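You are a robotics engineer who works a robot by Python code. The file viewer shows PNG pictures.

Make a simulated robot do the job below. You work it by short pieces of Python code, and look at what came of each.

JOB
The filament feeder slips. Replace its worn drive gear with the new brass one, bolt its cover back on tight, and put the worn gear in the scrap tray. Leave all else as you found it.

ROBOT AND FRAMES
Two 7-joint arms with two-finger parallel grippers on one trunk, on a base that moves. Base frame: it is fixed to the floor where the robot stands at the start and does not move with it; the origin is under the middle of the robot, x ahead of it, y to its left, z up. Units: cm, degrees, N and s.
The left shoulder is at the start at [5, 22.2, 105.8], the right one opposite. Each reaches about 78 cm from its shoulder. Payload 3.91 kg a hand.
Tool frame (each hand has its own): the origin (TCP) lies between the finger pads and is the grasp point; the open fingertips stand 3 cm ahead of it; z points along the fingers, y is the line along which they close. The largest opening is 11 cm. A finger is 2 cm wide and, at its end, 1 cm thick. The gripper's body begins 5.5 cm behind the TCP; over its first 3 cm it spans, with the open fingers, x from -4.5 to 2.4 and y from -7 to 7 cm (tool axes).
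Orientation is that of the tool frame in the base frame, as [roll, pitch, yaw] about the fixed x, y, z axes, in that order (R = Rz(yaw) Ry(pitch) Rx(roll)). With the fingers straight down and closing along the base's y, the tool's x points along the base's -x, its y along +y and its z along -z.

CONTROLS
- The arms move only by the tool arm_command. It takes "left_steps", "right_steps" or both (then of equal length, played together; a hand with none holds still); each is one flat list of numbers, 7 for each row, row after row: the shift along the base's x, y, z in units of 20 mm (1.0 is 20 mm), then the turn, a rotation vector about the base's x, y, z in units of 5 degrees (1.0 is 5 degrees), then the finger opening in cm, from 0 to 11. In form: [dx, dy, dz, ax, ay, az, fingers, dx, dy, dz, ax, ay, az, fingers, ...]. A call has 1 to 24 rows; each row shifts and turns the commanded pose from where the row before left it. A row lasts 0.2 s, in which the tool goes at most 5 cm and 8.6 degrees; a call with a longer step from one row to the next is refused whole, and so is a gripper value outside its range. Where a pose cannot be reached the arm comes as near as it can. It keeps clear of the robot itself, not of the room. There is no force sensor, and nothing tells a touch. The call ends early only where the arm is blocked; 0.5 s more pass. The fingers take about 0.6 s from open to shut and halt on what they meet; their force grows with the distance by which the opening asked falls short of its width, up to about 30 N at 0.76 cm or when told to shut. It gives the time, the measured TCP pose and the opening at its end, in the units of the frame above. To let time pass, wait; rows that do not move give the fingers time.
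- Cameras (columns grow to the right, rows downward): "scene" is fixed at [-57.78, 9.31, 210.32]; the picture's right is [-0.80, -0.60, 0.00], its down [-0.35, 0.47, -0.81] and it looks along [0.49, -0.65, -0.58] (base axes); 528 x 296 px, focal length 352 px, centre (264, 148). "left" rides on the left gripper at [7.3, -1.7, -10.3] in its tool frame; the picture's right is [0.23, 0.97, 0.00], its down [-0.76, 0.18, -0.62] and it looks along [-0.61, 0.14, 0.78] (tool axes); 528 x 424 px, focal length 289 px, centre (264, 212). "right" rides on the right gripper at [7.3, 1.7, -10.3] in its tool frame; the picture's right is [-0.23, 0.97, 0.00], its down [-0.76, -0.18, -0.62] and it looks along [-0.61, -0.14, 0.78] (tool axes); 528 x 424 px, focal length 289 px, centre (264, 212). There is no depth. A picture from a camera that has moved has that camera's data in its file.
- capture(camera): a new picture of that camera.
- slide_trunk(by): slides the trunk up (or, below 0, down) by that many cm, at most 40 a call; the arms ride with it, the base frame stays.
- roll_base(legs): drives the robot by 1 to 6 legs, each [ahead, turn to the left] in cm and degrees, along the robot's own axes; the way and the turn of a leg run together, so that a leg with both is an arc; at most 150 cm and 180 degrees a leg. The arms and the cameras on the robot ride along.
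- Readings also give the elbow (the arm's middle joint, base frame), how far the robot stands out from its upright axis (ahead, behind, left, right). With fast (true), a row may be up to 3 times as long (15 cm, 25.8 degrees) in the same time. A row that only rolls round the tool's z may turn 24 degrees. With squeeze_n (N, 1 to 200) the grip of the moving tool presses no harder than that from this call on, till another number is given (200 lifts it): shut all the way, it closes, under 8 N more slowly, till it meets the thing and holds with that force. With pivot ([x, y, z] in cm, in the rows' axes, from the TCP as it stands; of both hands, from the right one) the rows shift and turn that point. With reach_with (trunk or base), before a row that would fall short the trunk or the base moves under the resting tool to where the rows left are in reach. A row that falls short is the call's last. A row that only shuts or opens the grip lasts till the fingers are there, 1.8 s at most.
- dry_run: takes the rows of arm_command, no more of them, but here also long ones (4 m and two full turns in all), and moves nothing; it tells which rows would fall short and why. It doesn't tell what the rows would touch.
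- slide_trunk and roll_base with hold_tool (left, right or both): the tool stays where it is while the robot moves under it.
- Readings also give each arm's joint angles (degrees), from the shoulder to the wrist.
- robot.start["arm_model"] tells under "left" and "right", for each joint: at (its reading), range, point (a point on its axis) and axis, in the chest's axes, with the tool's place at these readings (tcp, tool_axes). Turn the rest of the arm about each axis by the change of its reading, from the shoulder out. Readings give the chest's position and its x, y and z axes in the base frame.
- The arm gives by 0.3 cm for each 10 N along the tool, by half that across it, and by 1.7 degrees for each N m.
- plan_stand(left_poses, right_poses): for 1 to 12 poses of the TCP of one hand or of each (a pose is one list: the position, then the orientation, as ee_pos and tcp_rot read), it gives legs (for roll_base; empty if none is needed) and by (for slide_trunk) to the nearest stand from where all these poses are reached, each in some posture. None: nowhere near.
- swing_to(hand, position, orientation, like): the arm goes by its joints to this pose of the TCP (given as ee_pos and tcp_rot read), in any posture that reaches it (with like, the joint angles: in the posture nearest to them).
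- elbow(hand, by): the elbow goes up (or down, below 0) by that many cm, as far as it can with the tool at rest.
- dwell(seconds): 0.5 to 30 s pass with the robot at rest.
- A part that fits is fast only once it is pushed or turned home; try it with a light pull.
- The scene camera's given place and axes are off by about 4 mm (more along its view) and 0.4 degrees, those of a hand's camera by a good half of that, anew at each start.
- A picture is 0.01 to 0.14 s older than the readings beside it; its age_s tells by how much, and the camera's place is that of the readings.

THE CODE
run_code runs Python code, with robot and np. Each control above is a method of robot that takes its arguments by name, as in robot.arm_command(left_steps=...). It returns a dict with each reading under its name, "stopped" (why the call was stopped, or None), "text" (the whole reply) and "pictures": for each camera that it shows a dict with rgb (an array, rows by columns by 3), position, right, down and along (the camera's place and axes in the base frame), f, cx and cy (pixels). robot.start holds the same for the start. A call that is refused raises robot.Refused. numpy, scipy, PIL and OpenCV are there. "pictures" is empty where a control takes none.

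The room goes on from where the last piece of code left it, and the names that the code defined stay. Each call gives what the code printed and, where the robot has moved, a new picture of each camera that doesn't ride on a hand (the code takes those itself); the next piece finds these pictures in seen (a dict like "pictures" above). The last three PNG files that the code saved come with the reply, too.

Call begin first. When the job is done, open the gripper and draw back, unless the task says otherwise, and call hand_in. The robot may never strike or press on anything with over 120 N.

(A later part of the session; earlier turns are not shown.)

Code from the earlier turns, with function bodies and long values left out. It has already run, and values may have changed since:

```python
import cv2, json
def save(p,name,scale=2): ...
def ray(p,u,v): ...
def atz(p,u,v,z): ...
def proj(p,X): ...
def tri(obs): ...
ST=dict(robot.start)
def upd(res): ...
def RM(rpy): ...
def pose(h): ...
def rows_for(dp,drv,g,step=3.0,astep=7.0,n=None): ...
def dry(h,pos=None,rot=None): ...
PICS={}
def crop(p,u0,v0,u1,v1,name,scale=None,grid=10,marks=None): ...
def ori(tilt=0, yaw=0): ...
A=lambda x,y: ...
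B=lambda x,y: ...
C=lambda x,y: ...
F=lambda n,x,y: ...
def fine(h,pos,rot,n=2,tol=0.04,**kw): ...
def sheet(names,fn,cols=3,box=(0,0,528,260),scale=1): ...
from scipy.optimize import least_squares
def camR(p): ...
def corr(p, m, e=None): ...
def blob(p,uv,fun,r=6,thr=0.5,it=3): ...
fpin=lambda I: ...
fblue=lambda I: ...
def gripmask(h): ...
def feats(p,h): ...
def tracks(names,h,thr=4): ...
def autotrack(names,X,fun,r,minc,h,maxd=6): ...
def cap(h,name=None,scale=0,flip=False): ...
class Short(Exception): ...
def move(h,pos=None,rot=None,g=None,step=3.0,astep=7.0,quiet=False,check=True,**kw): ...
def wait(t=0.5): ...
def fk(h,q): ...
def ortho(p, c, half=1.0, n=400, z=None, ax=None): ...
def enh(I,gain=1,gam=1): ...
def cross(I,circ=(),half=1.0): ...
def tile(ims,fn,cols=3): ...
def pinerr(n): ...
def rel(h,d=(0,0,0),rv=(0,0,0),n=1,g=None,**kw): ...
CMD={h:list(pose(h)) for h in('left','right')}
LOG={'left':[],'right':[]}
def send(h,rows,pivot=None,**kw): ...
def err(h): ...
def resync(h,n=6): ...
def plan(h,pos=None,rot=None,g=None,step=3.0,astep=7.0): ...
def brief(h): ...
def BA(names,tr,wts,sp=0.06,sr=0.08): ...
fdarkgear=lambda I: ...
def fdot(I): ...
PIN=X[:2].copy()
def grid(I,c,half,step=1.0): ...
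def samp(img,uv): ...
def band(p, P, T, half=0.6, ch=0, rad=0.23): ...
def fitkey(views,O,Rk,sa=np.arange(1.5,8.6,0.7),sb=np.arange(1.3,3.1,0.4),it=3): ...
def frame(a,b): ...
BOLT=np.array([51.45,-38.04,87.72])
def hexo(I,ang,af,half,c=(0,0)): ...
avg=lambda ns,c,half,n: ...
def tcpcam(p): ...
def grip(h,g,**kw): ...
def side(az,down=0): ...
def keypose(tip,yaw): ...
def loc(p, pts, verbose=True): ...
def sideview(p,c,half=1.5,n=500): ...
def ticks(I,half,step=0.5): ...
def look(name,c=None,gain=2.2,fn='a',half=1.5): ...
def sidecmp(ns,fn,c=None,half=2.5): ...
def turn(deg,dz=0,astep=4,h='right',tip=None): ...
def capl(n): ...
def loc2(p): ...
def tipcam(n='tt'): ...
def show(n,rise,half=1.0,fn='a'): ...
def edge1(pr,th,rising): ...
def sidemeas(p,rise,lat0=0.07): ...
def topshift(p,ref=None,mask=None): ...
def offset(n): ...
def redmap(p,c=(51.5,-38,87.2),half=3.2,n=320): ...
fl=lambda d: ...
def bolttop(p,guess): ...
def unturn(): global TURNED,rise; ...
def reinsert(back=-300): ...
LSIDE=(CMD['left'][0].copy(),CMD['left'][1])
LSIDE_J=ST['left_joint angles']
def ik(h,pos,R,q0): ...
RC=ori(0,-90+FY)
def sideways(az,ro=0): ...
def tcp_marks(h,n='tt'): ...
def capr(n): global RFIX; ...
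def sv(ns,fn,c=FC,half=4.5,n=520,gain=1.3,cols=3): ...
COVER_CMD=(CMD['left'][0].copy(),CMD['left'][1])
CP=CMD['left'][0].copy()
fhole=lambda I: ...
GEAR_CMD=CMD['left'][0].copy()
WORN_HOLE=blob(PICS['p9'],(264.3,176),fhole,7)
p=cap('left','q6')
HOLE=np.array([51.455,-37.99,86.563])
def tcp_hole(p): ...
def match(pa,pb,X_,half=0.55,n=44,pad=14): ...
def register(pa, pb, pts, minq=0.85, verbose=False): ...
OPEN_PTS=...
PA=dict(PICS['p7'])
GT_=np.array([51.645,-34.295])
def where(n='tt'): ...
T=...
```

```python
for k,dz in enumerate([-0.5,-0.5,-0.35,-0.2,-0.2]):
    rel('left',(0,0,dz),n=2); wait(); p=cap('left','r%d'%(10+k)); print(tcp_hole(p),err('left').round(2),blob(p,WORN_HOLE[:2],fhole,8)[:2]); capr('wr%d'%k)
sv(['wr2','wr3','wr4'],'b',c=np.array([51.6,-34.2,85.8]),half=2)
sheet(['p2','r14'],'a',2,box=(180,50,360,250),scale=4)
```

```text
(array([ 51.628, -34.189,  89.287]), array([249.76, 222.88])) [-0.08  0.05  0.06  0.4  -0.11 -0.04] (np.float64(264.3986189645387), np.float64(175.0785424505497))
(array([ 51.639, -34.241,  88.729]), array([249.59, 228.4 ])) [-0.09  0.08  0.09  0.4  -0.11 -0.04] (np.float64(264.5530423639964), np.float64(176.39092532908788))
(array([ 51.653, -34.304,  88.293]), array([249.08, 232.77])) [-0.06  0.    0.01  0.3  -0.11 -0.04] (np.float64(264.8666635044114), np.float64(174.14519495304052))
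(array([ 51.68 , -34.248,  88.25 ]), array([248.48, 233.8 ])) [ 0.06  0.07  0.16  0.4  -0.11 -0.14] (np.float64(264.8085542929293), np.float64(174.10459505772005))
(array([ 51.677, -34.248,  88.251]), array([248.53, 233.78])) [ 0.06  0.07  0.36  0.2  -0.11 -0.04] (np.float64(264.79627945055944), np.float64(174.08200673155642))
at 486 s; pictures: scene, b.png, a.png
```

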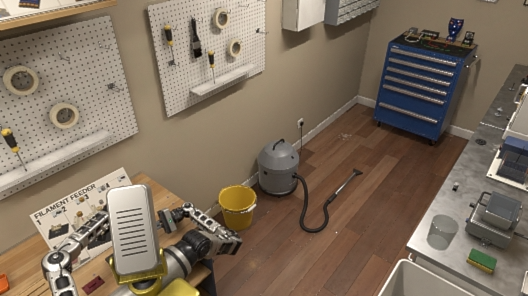

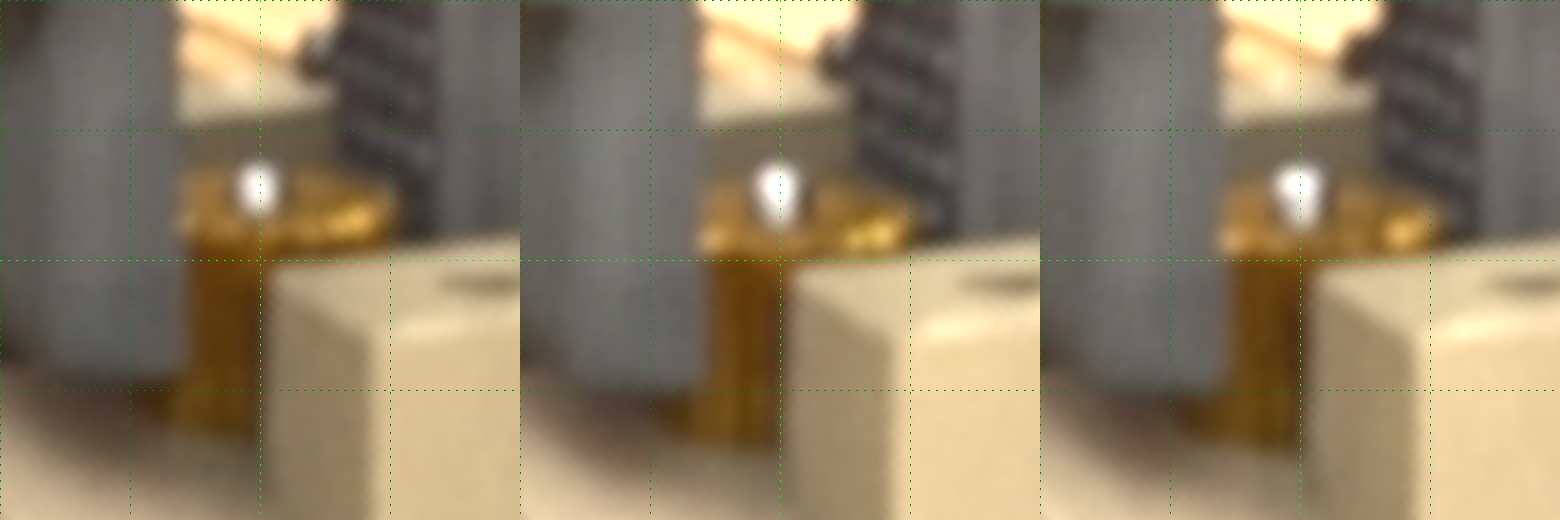

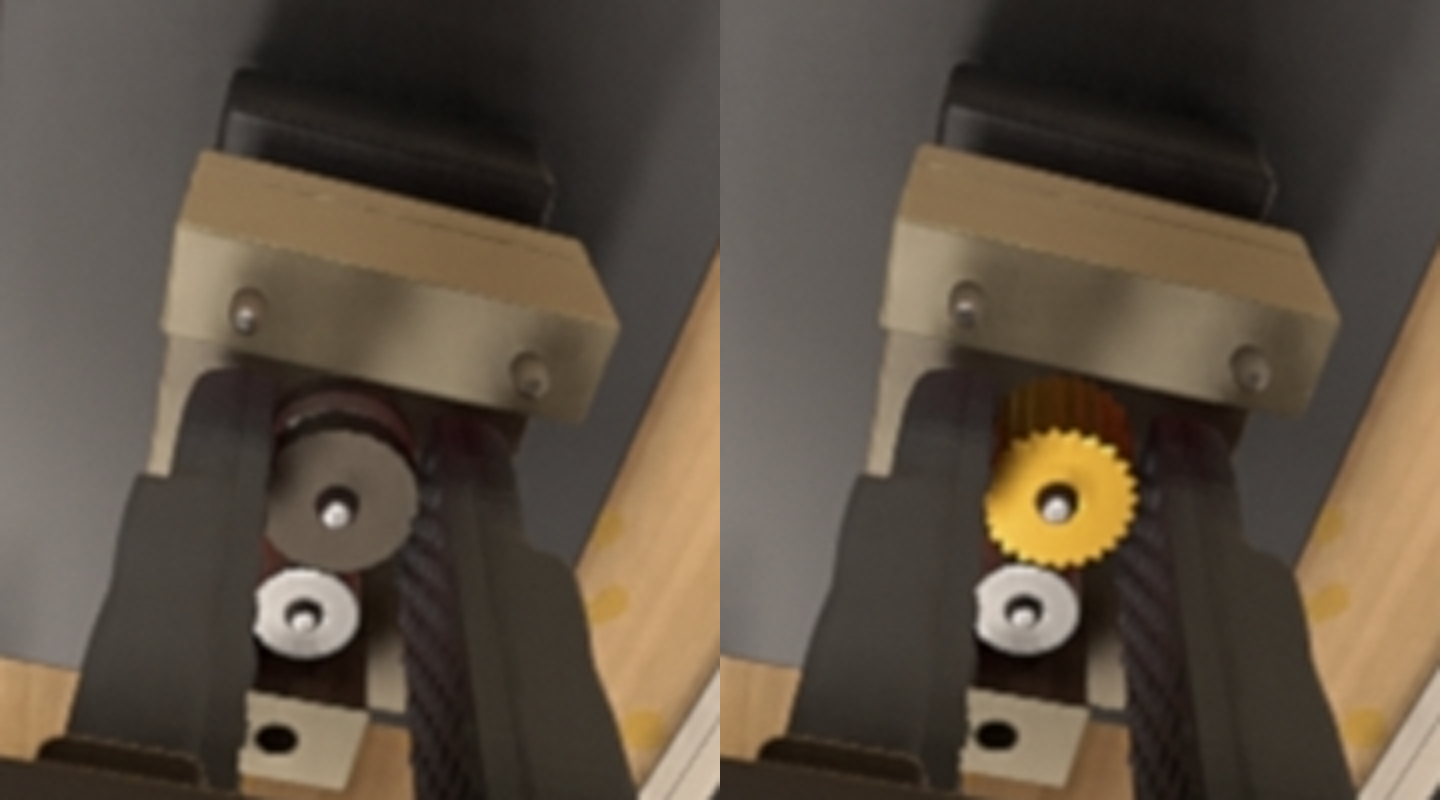

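```python
rel('left',(0,0,0.3)); grip('left',3.2); rel('left',(0,0,5),n=4); wait(); cap('left','r15')
move('left',[51,-17,93],RC,g=3.0); capr('wr5')
sv(['w7','wr5'],'b',c=np.array([51.6,-34.2,85.8]),half=2.5)
move('left',CP+[0,0,4],RC,step=2); wait(); cap('left','v11')
move('left',CP+[0,0,0.05],RC,step=1); wait(); cap('left','v12')
sheet(['r15','v9','v12'],'a',3,box=(190,40,370,250),scale=3)
```

```text
left [51.61, -34.29, 88.3] [-179.9, -0.6, 88.0] open 3.22 err [ 0.12  0.05  0.15  0.6   0.08 -0.04] J [98.1, -13.3, -98.3, 61.8, 101.7, -85.3, -18.4] t 487.6
left [51.0, -17.06, 93.23] [-179.9, -0.2, 87.9] open 2.97 err [ 0.   -0.06  0.23  0.2   0.09 -0.14] J [104.6, 20.5, -96.1, 95.1, 103.5, -88.2, -18.9] t 491.1
left [51.18, -16.59, 85.82] [-179.9, -0.2, 87.9] open 2.97 err [ 0.18 -0.09  0.09  0.2   0.09 -0.14] J [98.1, 21.1, -101.5, 96.8, 96.6, -81.0, -18.0] t 492.4
left [51.12, -16.43, 81.99] [-179.9, -0.3, 87.9] open 2.97 err [ 0.12  0.07  0.21  0.3   0.09 -0.14] J [93.9, 20.8, -103.7, 96.3, 92.3, -77.6, -17.6] t 494.1
at 495 s; pictures: scene, b.png, a.png
```

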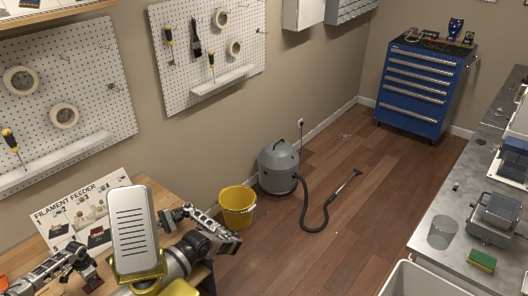

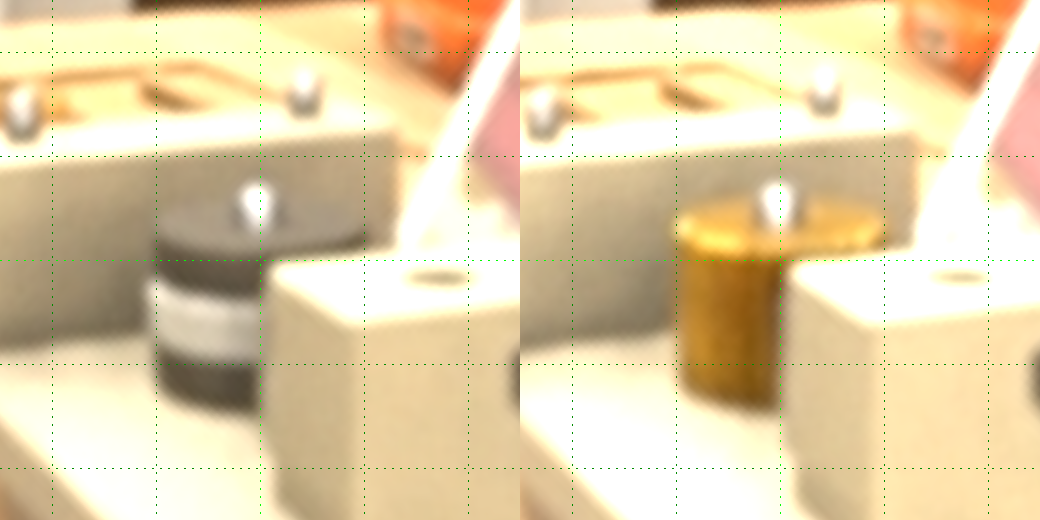

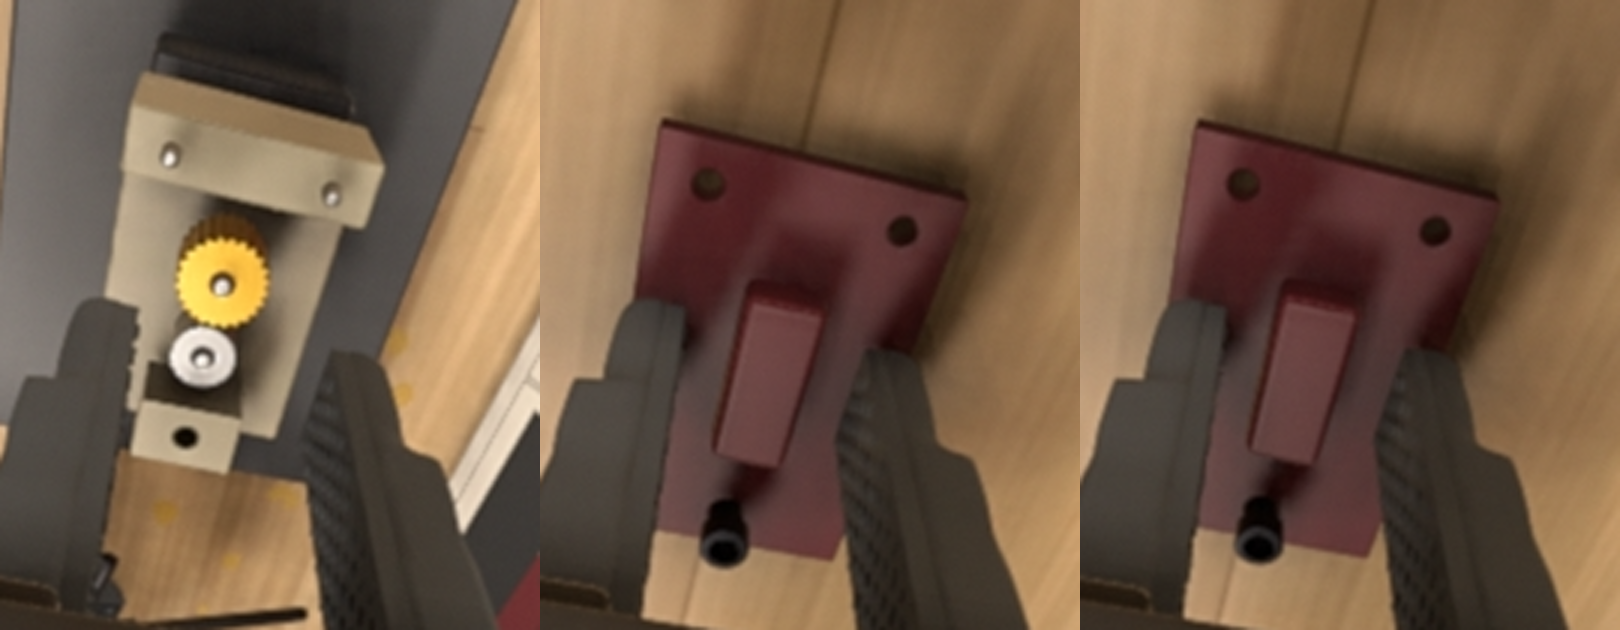

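```python
rel('left',(-0.1,0,-0.1)); wait()
grip('left',0,squeeze_n=25); wait()
rel('left',(0,0,1.2),n=4); wait(); cap('left','v13')
fdk=lambda I:-I[...,0]
def holes(p): return np.array([blob(p,uv,fdk,7,thr=0.8)[:2] for uv in[(246,101),(310.7,116.3)]])
print(holes(PICS['v7']),holes(PICS['v13']),holes(PICS['v5']))
move('left',[51,-16.5,94],RC,step=1.5)
move('left',COVER_CMD[0]+[0,0,4],RC,step=1.5)
resync('left',3)
move('left',COVER_CMD[0]+[0,0,2.0],RC,step=0.8); wait(); cap('left','v14'); capr('w14')
sheet(['v7','v13','v6','v14'],'a',4,box=(190,40,370,250),scale=2.2)
sv(['w6','w14'],'b')
```

```text
left [51.0, -16.46, 81.69] [-179.9, -0.2, 87.9] open 1.3 err [ 0.1   0.04  0.01  0.2   0.09 -0.14] J [93.7, 20.7, -103.8, 96.5, 92.1, -77.5, -17.3] t 496.9
[[246.164 100.685]
 [311.92  118.504]] [[246.239 101.105]
 [311.874 119.231]] [[246.183 101.531]
 [311.234 117.117]]
left [51.15, -16.4, 94.1] [-179.9, -0.2, 87.9] open 1.3 err [ 0.15  0.1   0.1   0.2   0.09 -0.14] J [105.3, 21.4, -95.0, 95.0, 104.2, -89.7, -19.6] t 501.0
left [51.68, -34.57, 94.45] [-179.9, -0.3, 87.9] open 1.3 err [ 0.18  0.12  0.11  0.3   0.09 -0.14] J [103.3, -14.2, -93.2, 58.5, 104.4, -91.5, -19.9] t 504.0
resync [ 0.136  0.106  0.103  0.237  0.092 -0.138]
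left [51.3, -34.75, 92.35] [179.8, 0.1, 87.9] open 1.3 err [-0.2  -0.06  0.01 -0.11 -0.2  -0.14] J [101.3, -13.7, -95.3, 60.8, 103.4, -88.3, -18.7] t 505.0
at 506 s; pictures: scene, a.png, b.png
```

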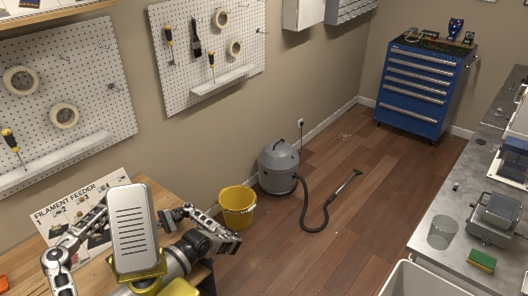

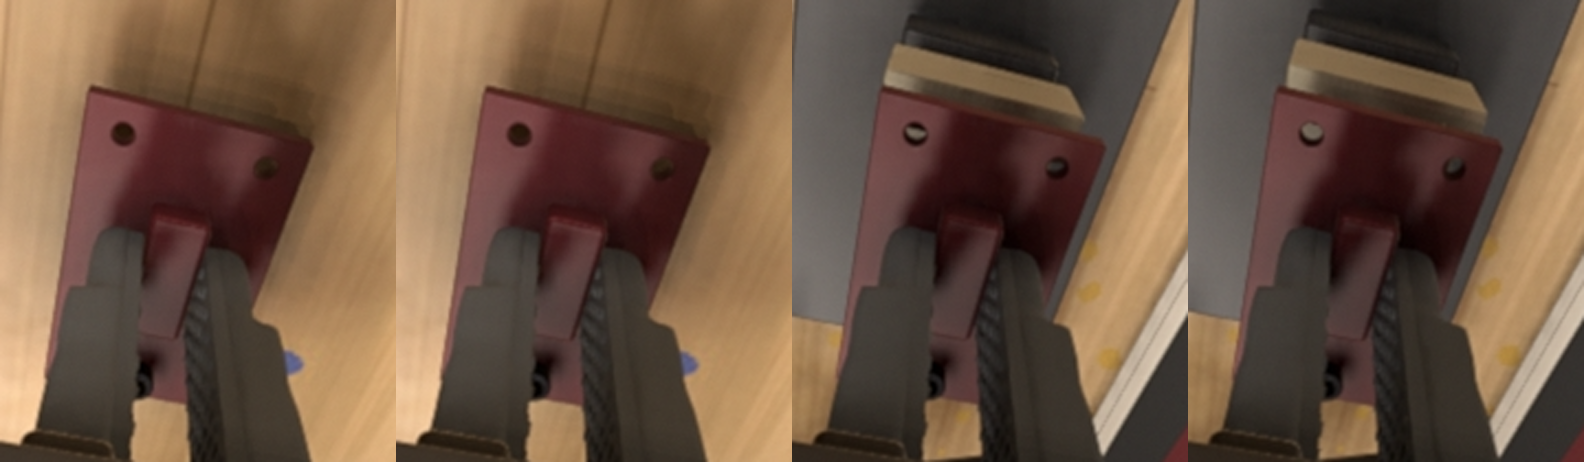

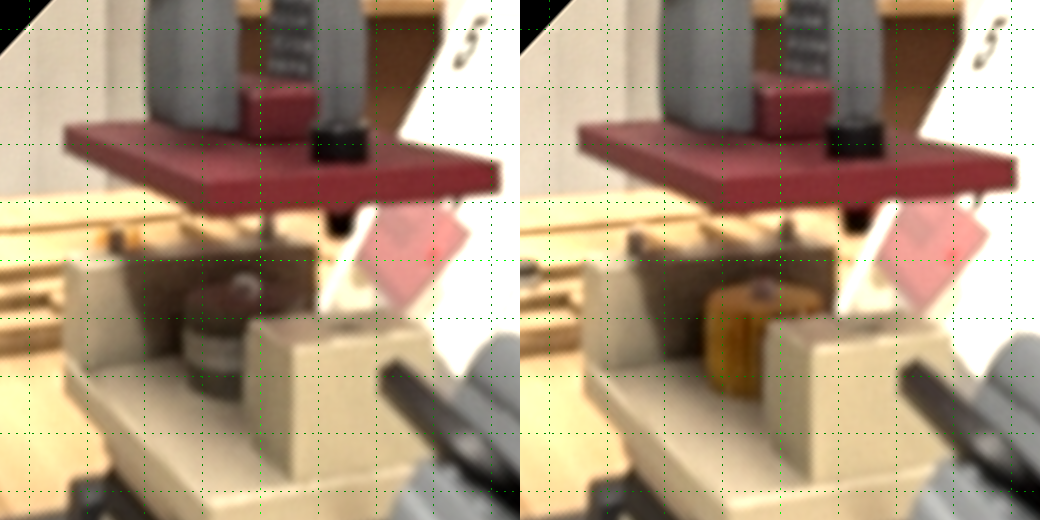

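```python
PB=dict(PICS['v5'])
cp=[atz(PB,190+183/4,40+91/4,83.9),atz(PB,190+510/4,40+172/4,83.9),atz(PB,190+212/4,40+36/4,81.5),atz(PB,190+548/4,40+548/4,77.95),atz(PB,190+582/4,40+675/4,77.95),atz(PB,190+672/4,40+170/4,77.95)]
plate_c=atz(PICS['v1'],783/2,6/2,79.3); cp+= [atz(PICS['v1'],359/2,384/2,79.3)]
print(np.array(cp))
for n in ['v2','v3','v4','v5','v6','v14']:
    print(n,tcpcam(register(PB,PICS[n],cp,minq=0.8,verbose=True))[0],PICS[n]['rot'])
```

```text
[[ 49.305 -30.974  83.9  ]
 [ 54.168 -31.109  83.9  ]
 [ 49.533 -30.623  81.5  ]
 [ 59.049 -40.458  77.95 ]
 [ 61.207 -44.003  77.95 ]
 [ 58.597 -31.761  77.95 ]
 [ 45.347 -43.342  79.3  ]]
  n 7 q [0.9, 0.99, 0.95, 0.96, 0.97, 0.99, 0.99] res 4.5
v2 [ 51.641 -34.74   90.466] [179.8, -0.2, 87.9]
  n 7 q [0.99, 0.99, 0.98, 0.98, 0.98, 1.0, 0.99] res 1.6
v3 [ 51.692 -34.774  90.673] [179.8, -0.2, 87.9]
  n 7 q [0.99, 1.0, 1.0, 0.99, 0.99, 1.0, 0.99] res 2.2
v4 [ 51.691 -34.773  91.118] [179.8, -0.2, 87.9]
  n 7 q [1.0, 1.0, 1.0, 1.0, 1.0, 1.0, 1.0] res 0.0
v5 [ 51.706 -34.632  91.458] [179.8, -0.2, 87.9]
  n 7 q [0.99, 1.0, 1.0, 0.97, 0.97, 1.0, 1.0] res 1.2
v6 [ 51.715 -34.631  92.395] [179.8, -0.2, 87.9]
  n 7 q [0.99, 0.99, 0.99, 0.98, 0.99, 1.0, 0.99] res 1.3
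v14 [ 51.581 -34.724  92.373] [179.9, 0.1, 88.0]
at 506 s; pictures: none, as the robot has not moved
```

```python
CT=np.array([51.65,-34.73])
def wherec(n='tt'):
    p=register(PB,cap('left',n),cp,minq=0.8); PICS[n]=p; return tcpcam(p)[0]
rel('left',(0.06,0,-1.05),rv=(-0.15,0,0),n=3); wait(); T=wherec(); print(T,ST['left_tcp_rot'])
for k in range(4):
    d=CT-T[:2]
    if np.linalg.norm(d)<0.045: break
    rel('left',(d[0],d[1],0)); wait(); T=wherec(); print(T)
for k in range(3):
    rel('left',(0,0,-0.25),n=2); wait(); T=wherec('x%d'%k); print(T,err('left').round(2)); capr('wx%d'%k)
sv(['wx0','wx1','wx2'],'b')
sheet(['v3','x2'],'a',2,box=(190,40,370,250),scale=4)
```

```text
[ 51.693 -34.722  91.357] [179.9, 0.1, 88.0]
[ 51.646 -34.781  91.158] [-0.   -0.1   0.14  0.05 -0.1  -0.04]
[ 51.667 -34.763  90.935] [-0.07 -0.12  0.07  0.05 -0.1  -0.04]
[ 51.662 -34.78   90.66 ] [-0.12 -0.15  0.06  0.05 -0.1  -0.04]
at 511 s; pictures: scene, b.png, a.png
```

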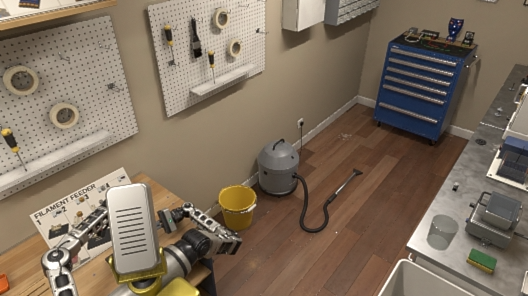

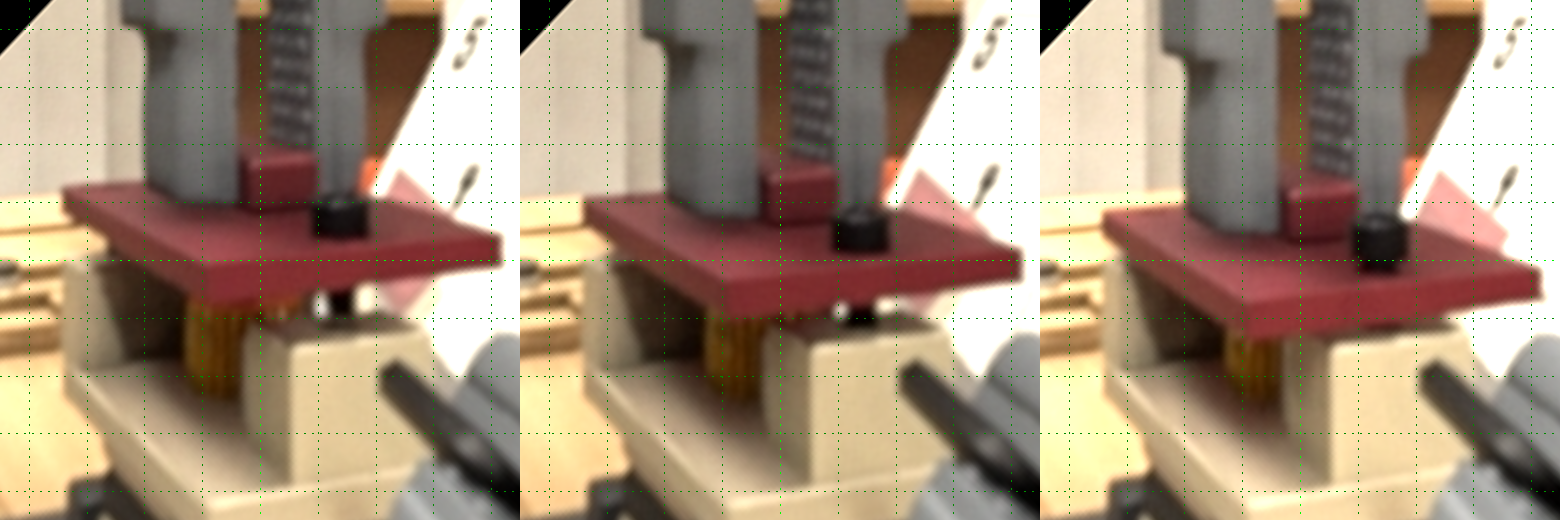

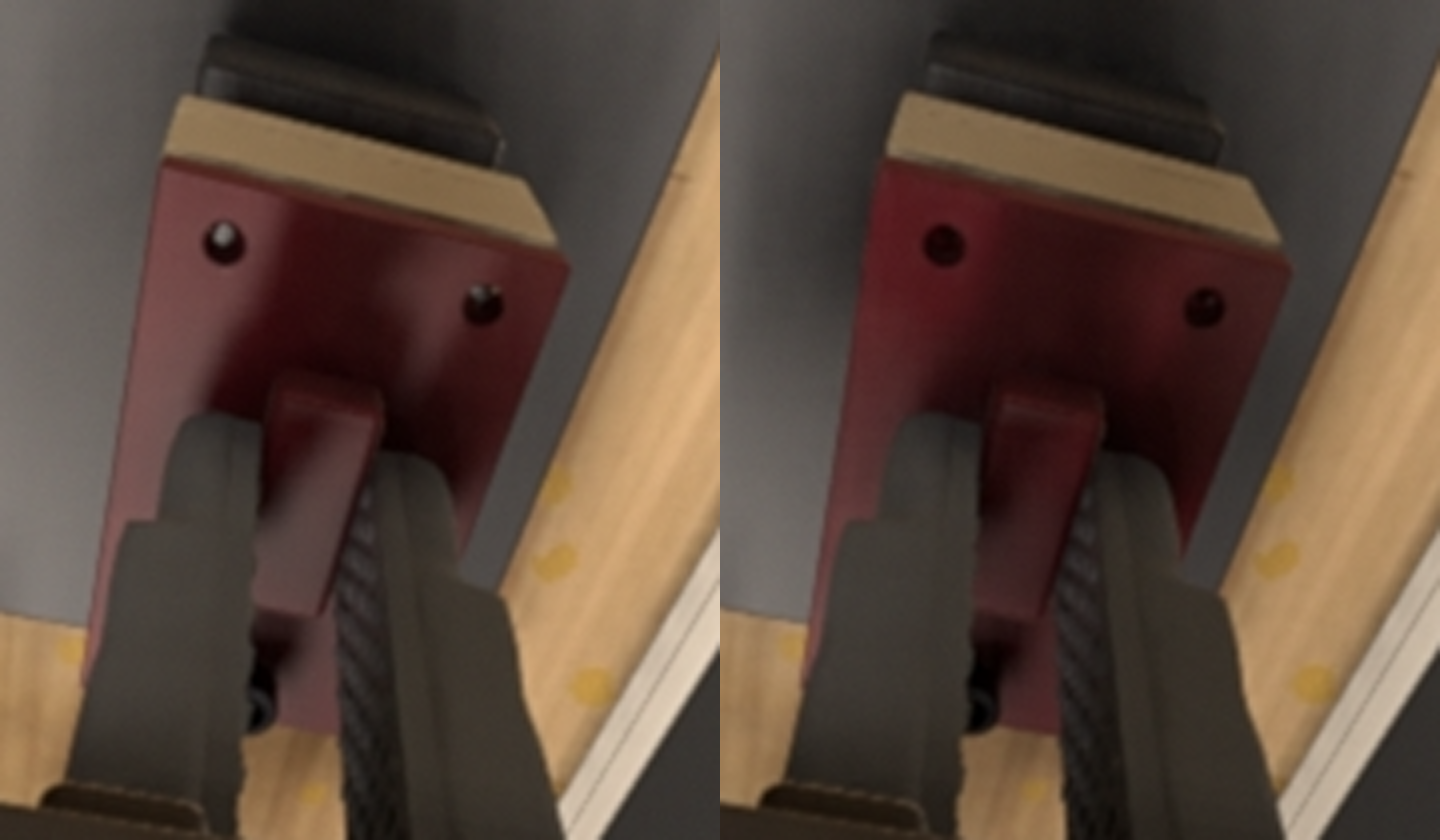

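```python
for k in range(3):
    rel('left',(0,0,-0.2),n=2); wait(); T=wherec('x%d'%(3+k)); print(T,err('left').round(2))
capr('wx3')
rel('left',(0,0,0.25)); grip('left',3.0); wait(); cap('left','x6'); capr('wx4')
sv(['w1','wx3','wx4'],'b')
sheet(['v1','x6'],'a',2,box=(190,40,370,250),scale=4)
```

```text
[ 51.665 -34.769  90.387] [-0.09 -0.07  0.03  0.05 -0.1  -0.04]
[ 51.677 -34.766  90.391] [-0.08 -0.06  0.22 -0.05 -0.09 -0.04]
[ 51.676 -34.766  90.379] [-0.08 -0.06  0.42 -0.05 -0.09 -0.04]
left [51.47, -34.9, 90.34] [179.9, 0.2, 88.0] open 2.98 err [-0.09 -0.21  0.15 -0.05 -0.09 -0.04] J [98.9, -14.0, -96.4, 60.5, 101.7, -86.7, -18.7] t 515.4
at 516 s; pictures: scene, b.png, a.png
```

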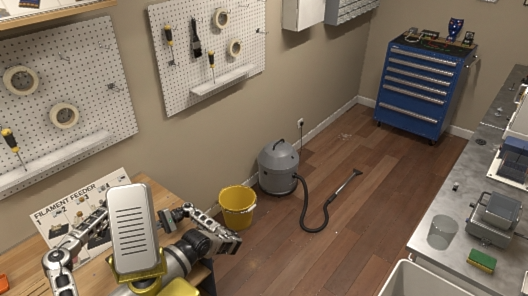

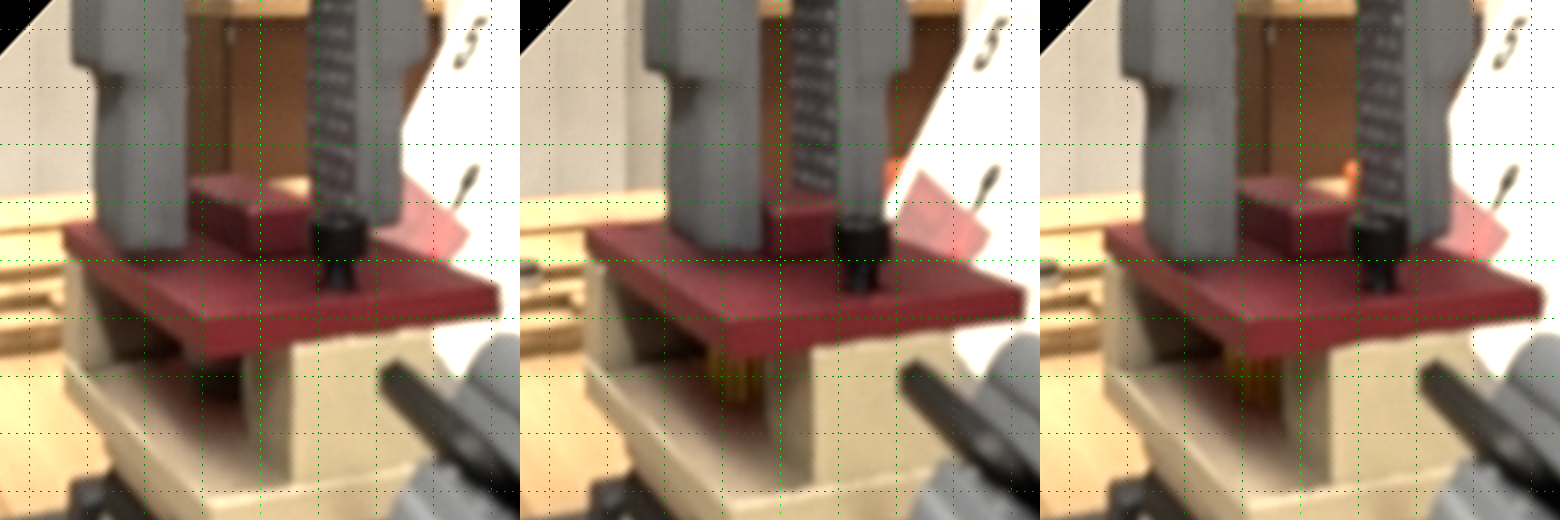

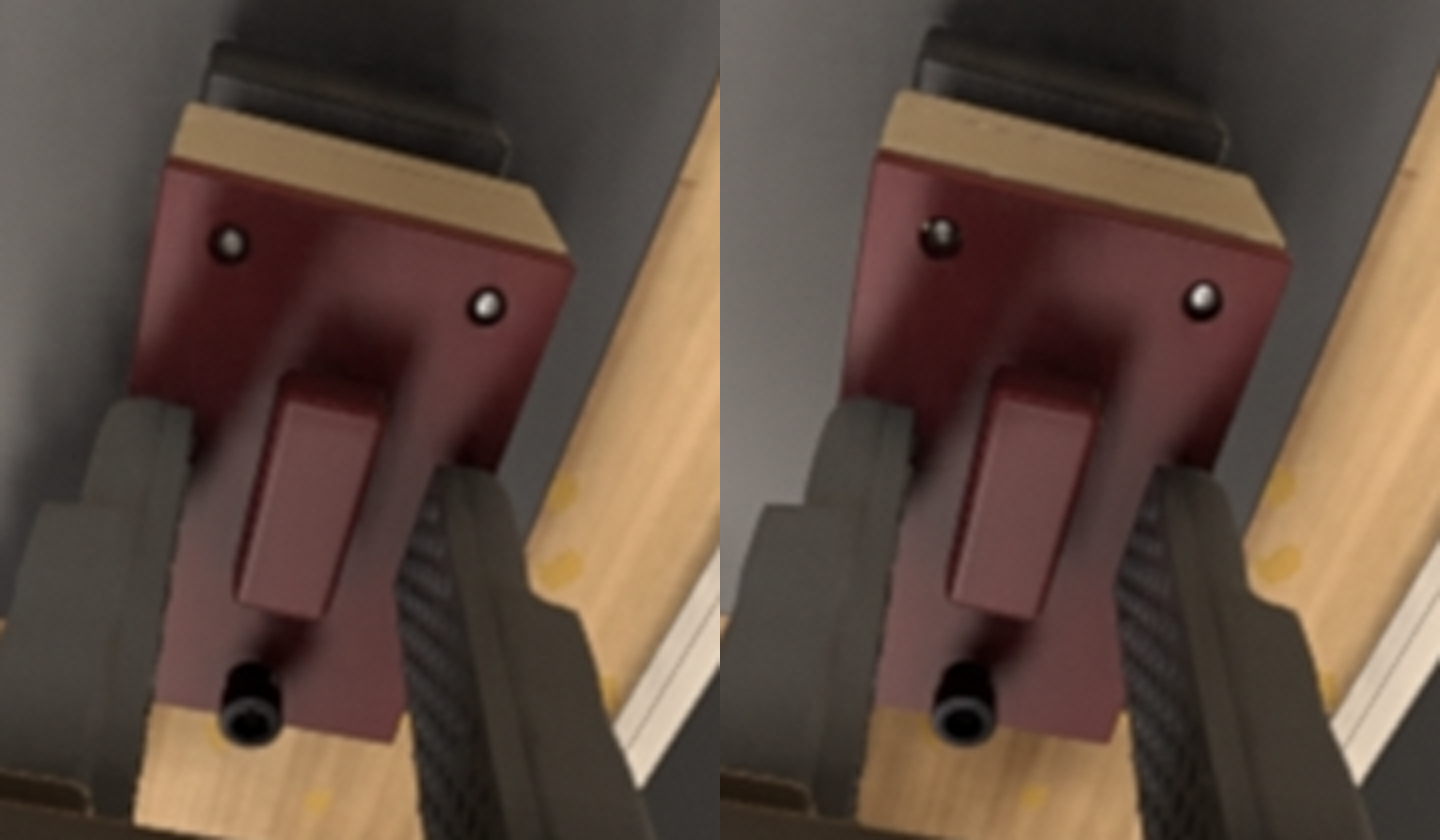

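```python
rel('left',(0,0,5),n=4)
move('right',[48,-51,90],sideways(78,30),step=2); move('right',[48,-54,99],sideways(80,30),step=2); print(ST['right_elbow'])
like=np.array([121.3, 69.5, -99.6, 102.7, -74.5, 106.6, -145.0]); q0=np.array(ST['right_joint angles'])
for t in np.linspace(0,1,7):
    x=fk('right',q0+(like-q0)*t); print(x[0],x[2][3],x[2][5])
```

```text
right [48.06, -50.92, 90.24] [90.1, -30.2, 167.7] open 0.44 err [ 0.06  0.08  0.24 -0.04  0.21 -0.25] J [-0.2, 48.4, 10.6, 92.8, -43.1, 82.5, -140.1] t 518.3
right [48.2, -54.23, 99.2] [90.1, -30.0, 169.8] open 0.44 err [ 0.2  -0.23  0.2  -0.09  0.02 -0.15] J [7.3, 56.1, 14.2, 92.0, -36.6, 86.4, -129.8] t 519.7
[17.57, -68.2, 90.4]
[ 48.148 -54.052  99.175] [ 17.73  -68.16   90.361] [ 44.825 -72.759  99.199]
[ 49.002 -48.497  99.7  ] [ 22.525 -68.397  92.926] [ 49.231 -67.047 103.803]
[ 49.084 -45.431  99.79 ] [ 25.937 -68.657  96.698] [ 51.383 -62.085 108.642]
[ 49.056 -45.071  99.678] [ 27.741 -68.971 101.08 ] [ 51.817 -58.368 112.966]
[ 49.086 -47.164  99.87 ] [ 27.933 -69.357 105.47 ] [ 51.135 -56.169 116.475]
[ 48.884 -51.109 100.701] [ 26.71  -69.814 109.336] [ 49.784 -55.516 119.161]
[ 48.017 -56.119 102.097] [ 24.424 -70.328 112.271] [ 48.01  -56.216 121.096]
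at 520 s; pictures: scene
```

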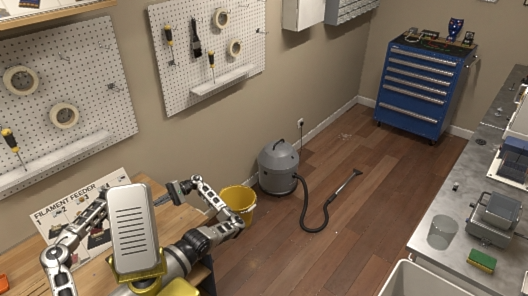

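```python
move('left',[49,-20,96],ori(0,-140))
res=upd(robot.swing_to(hand='right',position=[48,-56,102],orientation=[180,0,180],like=[float(x) for x in like]))
CMD['right']=[np.array([48,-56,102.]),ori(0,0)]; LOG['right'].clear(); brief('right'); RFIX=None
move('left',[46.5,-37.5,95],ori(0,-180),g=6)
move('left',[46.5,-37.8,89],ori(0,-180),step=1.5); wait(); cap('left','y0')
move('left',[46.3,-38.2,86.3],ori(0,-180),step=1.0); wait(); cap('left','y1')
save(PICS['y1'],'a.png',2)
def center_on_bolt(p,c):
    b=blob(p,proj(p,c),lambda I:-I.sum(2),int(0.62*p['f']/((c-p['position'])@p['along'])),thr=0.6); return atz(p,b[0],b[1],c[2])
c=BOLT+[0,0,0.47]
tile([ticks(enh(ortho(PICS[n],c,0.8,600),4),0.8,0.4) for n in('y0','y1')],'b',2)
```

```text
left [48.7, -20.1, 96.11] [180.0, 0.0, 40.0] open 2.98 err [-0.3  -0.1   0.11 -0.    0.   -0.  ] J [103.2, 16.4, -88.6, 95.7, 103.0, -93.8, -60.5] t 521.6
right [48.03, -55.9, 102.01] [-179.9, 0.1, 180.0] open 0.44 err [ 0.03  0.1   0.01 -0.1  -0.1  -0.  ] J [116.0, 69.2, -93.2, 102.8, -76.0, 108.5, -144.0] t 525.8
left [46.47, -37.55, 95.07] [-179.9, -0.2, 0.1] open 6.0 err [-0.03 -0.05  0.07  0.1  -0.2   0.1 ] J [101.3, -17.5, -87.4, 64.3, 100.0, -93.9, -98.1] t 527.5
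left [46.46, -37.89, 89.04] [179.9, -0.2, 0.1] open 6.0 err [-0.04 -0.09  0.04 -0.1  -0.2   0.1 ] J [94.8, -17.6, -92.7, 66.3, 95.7, -87.9, -96.6] t 529.0
left [46.15, -38.26, 86.32] [179.9, -0.2, 0.1] open 6.0 err [-0.15 -0.06  0.02 -0.1  -0.2   0.1 ] J [92.5, -18.2, -94.3, 66.3, 94.0, -86.2, -96.0] t 530.5
at 531 s; pictures: scene, a.png, b.png
```

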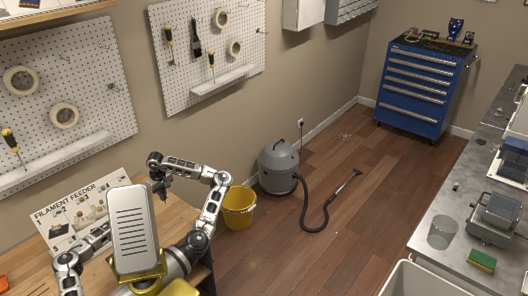

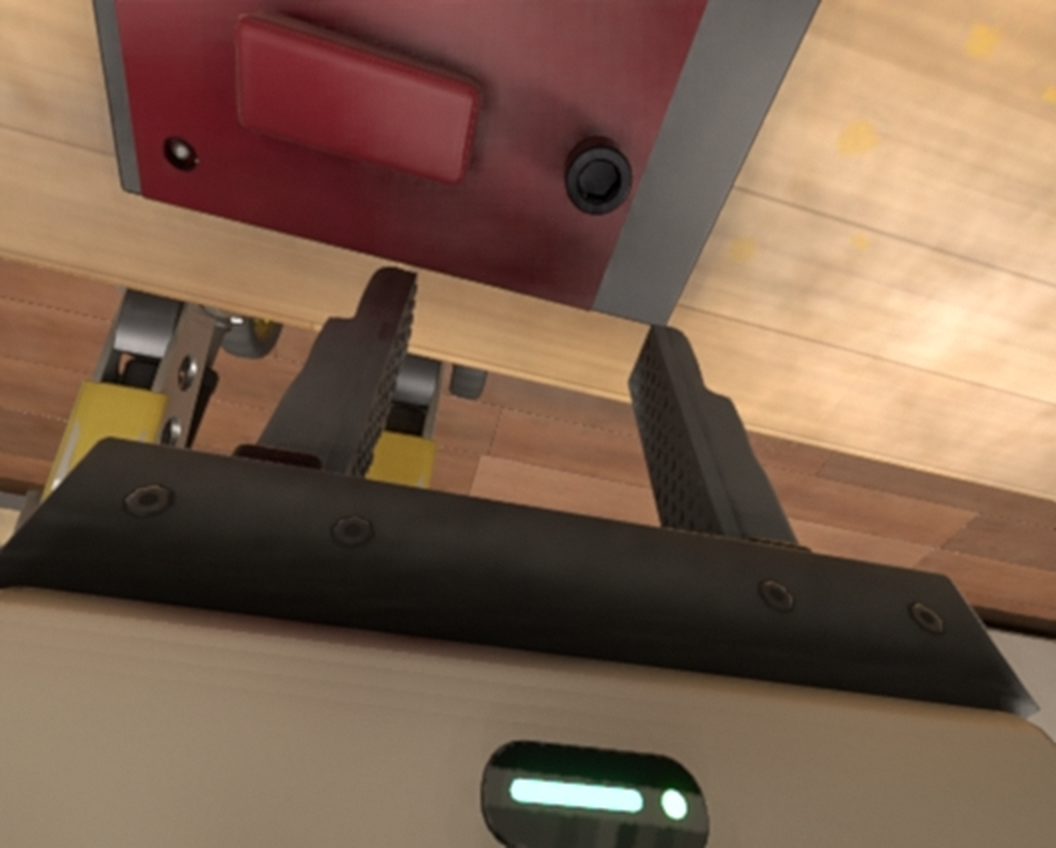

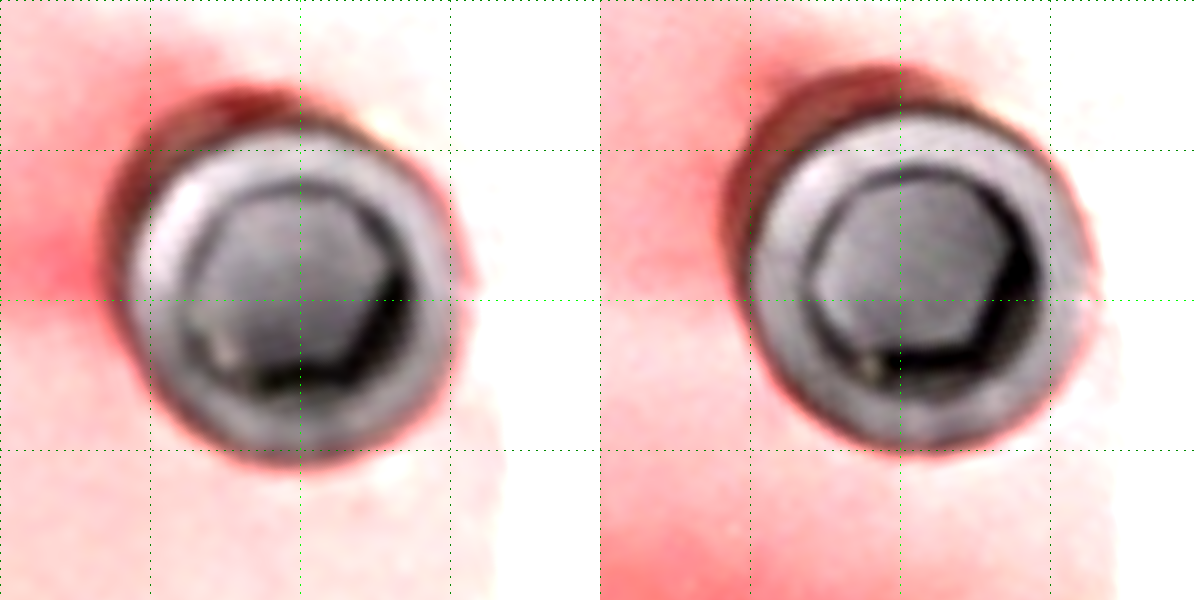

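```python
move('left',[46.3,-37.5,95],ori(0,-180),step=1.5)
move('left',[50,-19,97],ori(0,140),g=1.0)
move('left',[49,-21,97],side(-48,25))
move('left',[43,-25,92],side(-48,0)); print(ST['left_elbow'])
resync('left',3)
move('left',LSIDE[0]+[0,0,-0.1],LSIDE[1],step=1.5); print(ST['left_elbow'],LSIDE_J)
move('right',*keypose(BOLT+[0,0,7],10))
move('right',*keypose(BOLT+[0,0,3],35)); resync('right',2)
move('right',*keypose(BOLT+[0,0,1.15],35),step=1); wait()
p=cap('left','z0l'); print(tipcam('z0r'))
tile([ticks(enh(sideview(PICS[n],BOLT+[0,0,1],2.5,600)[0],1.5),2.5) for n in('u2070','z0l')],'a',2)
```

```text
left [46.19, -37.58, 95.12] [179.8, -0.2, 0.1] open 6.0 err [-0.11 -0.08  0.12 -0.2  -0.2   0.1 ] J [101.5, -17.1, -86.4, 65.3, 99.8, -94.5, -97.0] t 532.5
left [49.77, -19.32, 97.12] [179.9, 0.0, -39.8] open 1.24 err [-0.23 -0.32  0.12 -0.08  0.06  0.2 ] J [99.2, 16.9, -82.0, 93.5, 99.6, -99.9, -142.2] t 534.5
left [48.86, -21.16, 97.03] [179.7, -65.2, -47.7] open 1.03 err [-0.14 -0.16  0.03 -0.23 -0.04  0.03] J [76.8, 43.2, -78.6, 135.7, 34.6, -53.3, -123.0] t 537.0
left [42.73, -25.13, 91.99] [131.3, -89.7, 0.6] open 1.03 err [-0.27 -0.13 -0.01 -0.    0.3  -0.1 ] J [40.5, 36.7, -80.7, 137.6, -29.9, -45.6, -107.9] t 538.1
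[29.97, 17.39, 87.1]
resync [-0.213 -0.203  0.047 -0.104  0.108  0.043]
left [44.47, -28.82, 85.67] [0.5, -86.9, 131.5] open 1.03 err [-0.13  0.18 -0.03 -0.09 -0.05 -0.  ] J [30.3, 28.5, -78.9, 120.7, -49.8, -34.7, -98.0] t 539.7
[27.01, 13.55, 82.31] [31.3, 28.3, -80.7, 119.9, -51.5, -35.8, -95.7]
right [52.17, -37.91, 99.89] [179.9, -0.1, -170.1] open 0.44 err [ 0.16  0.03 -0.05  0.08  0.12 -0.1 ] J [110.9, 41.2, -92.7, 98.6, -72.6, 98.5, -131.1] t 541.6
right [52.06, -37.62, 95.96] [179.8, -0.1, -144.9] open 0.44 err [0.14 0.09 0.02 0.11 0.2  0.1 ] J [104.9, 42.2, -92.1, 101.8, -77.4, 95.4, -154.7] t 542.8
resync [ 0.151  0.062 -0.015  0.094  0.156 -0.   ]
right [51.93, -37.7, 94.09] [-179.8, 0.0, -145.0] open 0.44 err [ 0.01  0.01  0.   -0.16 -0.11 -0.  ] J [103.2, 42.6, -93.0, 103.6, -79.5, 93.7, -153.7] t 543.6
(array([-0.033,  0.007,  1.264]), 3)
at 544 s; pictures: scene, a.png
```

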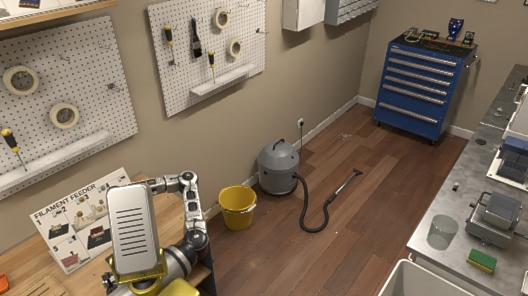

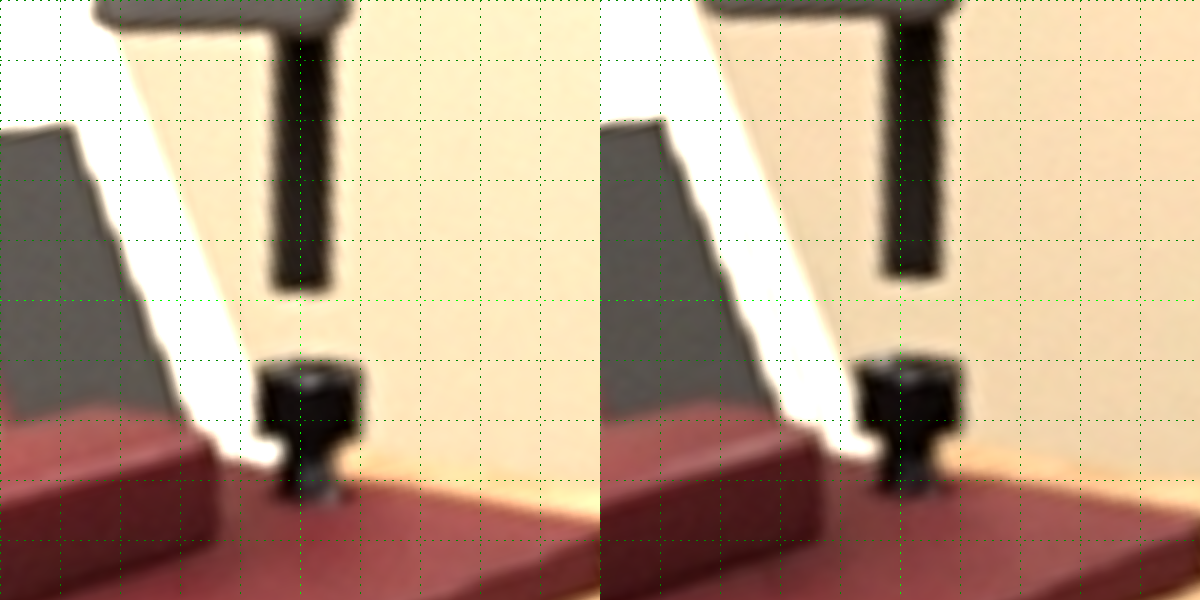

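```python
LFIX={k:PICS['z0l'][k] for k in('position','right','down','along')}
LFIX['position']=LFIX['position']+[0,0,0.475-bolttop(PICS['z0l'],0.5)]; PICS['z0l'].update(LFIX)
def fingl(p,rise):
    I,ex=sideview(p,BOLT+[0,0,1.5],2.5,500); G=I[...,0]; r0=int(250-(rise+0.8-1.5)*100); col=G[r0::-1,250-55:250-45].mean(1)
    return 1.5+(250-(r0+1-edge1(col,min(col[0],200)*0.8,False)))/100
rise=bolttop(PICS['z0l'],0.47); print(rise,fl(sidemeas(PICS['z0l'],rise)[0]),fingl(PICS['z0l'],rise))
def insert35():
    for k in range(4):
        t,nm=tipcam('m1r'); o=t[:2]-[-0.02,0]; sm,ex=sidemeas(capl('m1l'),rise)
        o=o+ex[:2]*(sm['lat']-0.01-o@ex[:2])*0.8
        print(' offset',o,nm,fl(sm))
        if np.linalg.norm(o)<0.055: break
        if np.linalg.norm(o)>0.5: raise Short('far')
        rel('right',(-o[0],-o[1],0)); wait()
    gap=sm['tip']-rise+0.11
    if not 0.25<gap<1.1: raise Short('gap')
    rel('right',(0,0,-(gap+0.42)),n=4); wait()
    d=fingl(capl('m2l'),rise)-rise; print(' seat',round(float(d),3),tipcam('m2r')[0],err('right').round(2))
    if not d<1.83: raise Short('not seated')
insert35(); TURNIN=0
for k in range(3):
    turn(-101,dz=-0.028,astep=6); wait(); brief('right'); print(bolttop(capl('z%d'%(k+1)),rise-0.03*k))
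    if ST['right_opening']>0.52 or abs(err('right')[5])>1.5: break
tile([ticks(enh(sideview(PICS[n],BOLT,1.2,400)[0],1.5),1.2) for n in('m2l','z1','z2','z3')],'a',4)
```

```text
0.47484758 {'lat': 0.037, 'tip': 1.127, 'top': 0.459, 'fing': nan} 3.2839136
 offset [-0.027 -0.002] 3 {'lat': 0.037, 'tip': 1.127, 'top': 0.461, 'fing': nan}
 seat 2.056 [-0.119 -0.009  0.509] [-0.28 -0.02  0.65 -0.25 -0.17 -0.1 ]
Traceback (most recent call last):
  File "code79", line 21, in <module>
    insert35(); TURNIN=0
    ~~~~~~~~^^
  File "code79", line 20, in insert35
    if not d<1.83: raise Short('not seated')
                   ^^^^^^^^^^^^^^^^^^^^^^^^^
Short: not seated
at 546 s; pictures: scene
```

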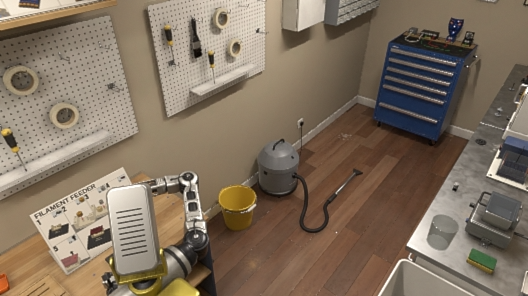

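```python
c=BOLT+[0,0,rise]
tile([ticks(enh(sideview(PICS[n],c,1.0,500)[0],1.5),1.0) for n in('m1l','m2l')]+[ticks(enh(ortho(PICS[n],c,1.0,500),2.5),1.0) for n in('m1r','m2r')],'a',2)
```

```text
at 546 s; pictures: a.png
```

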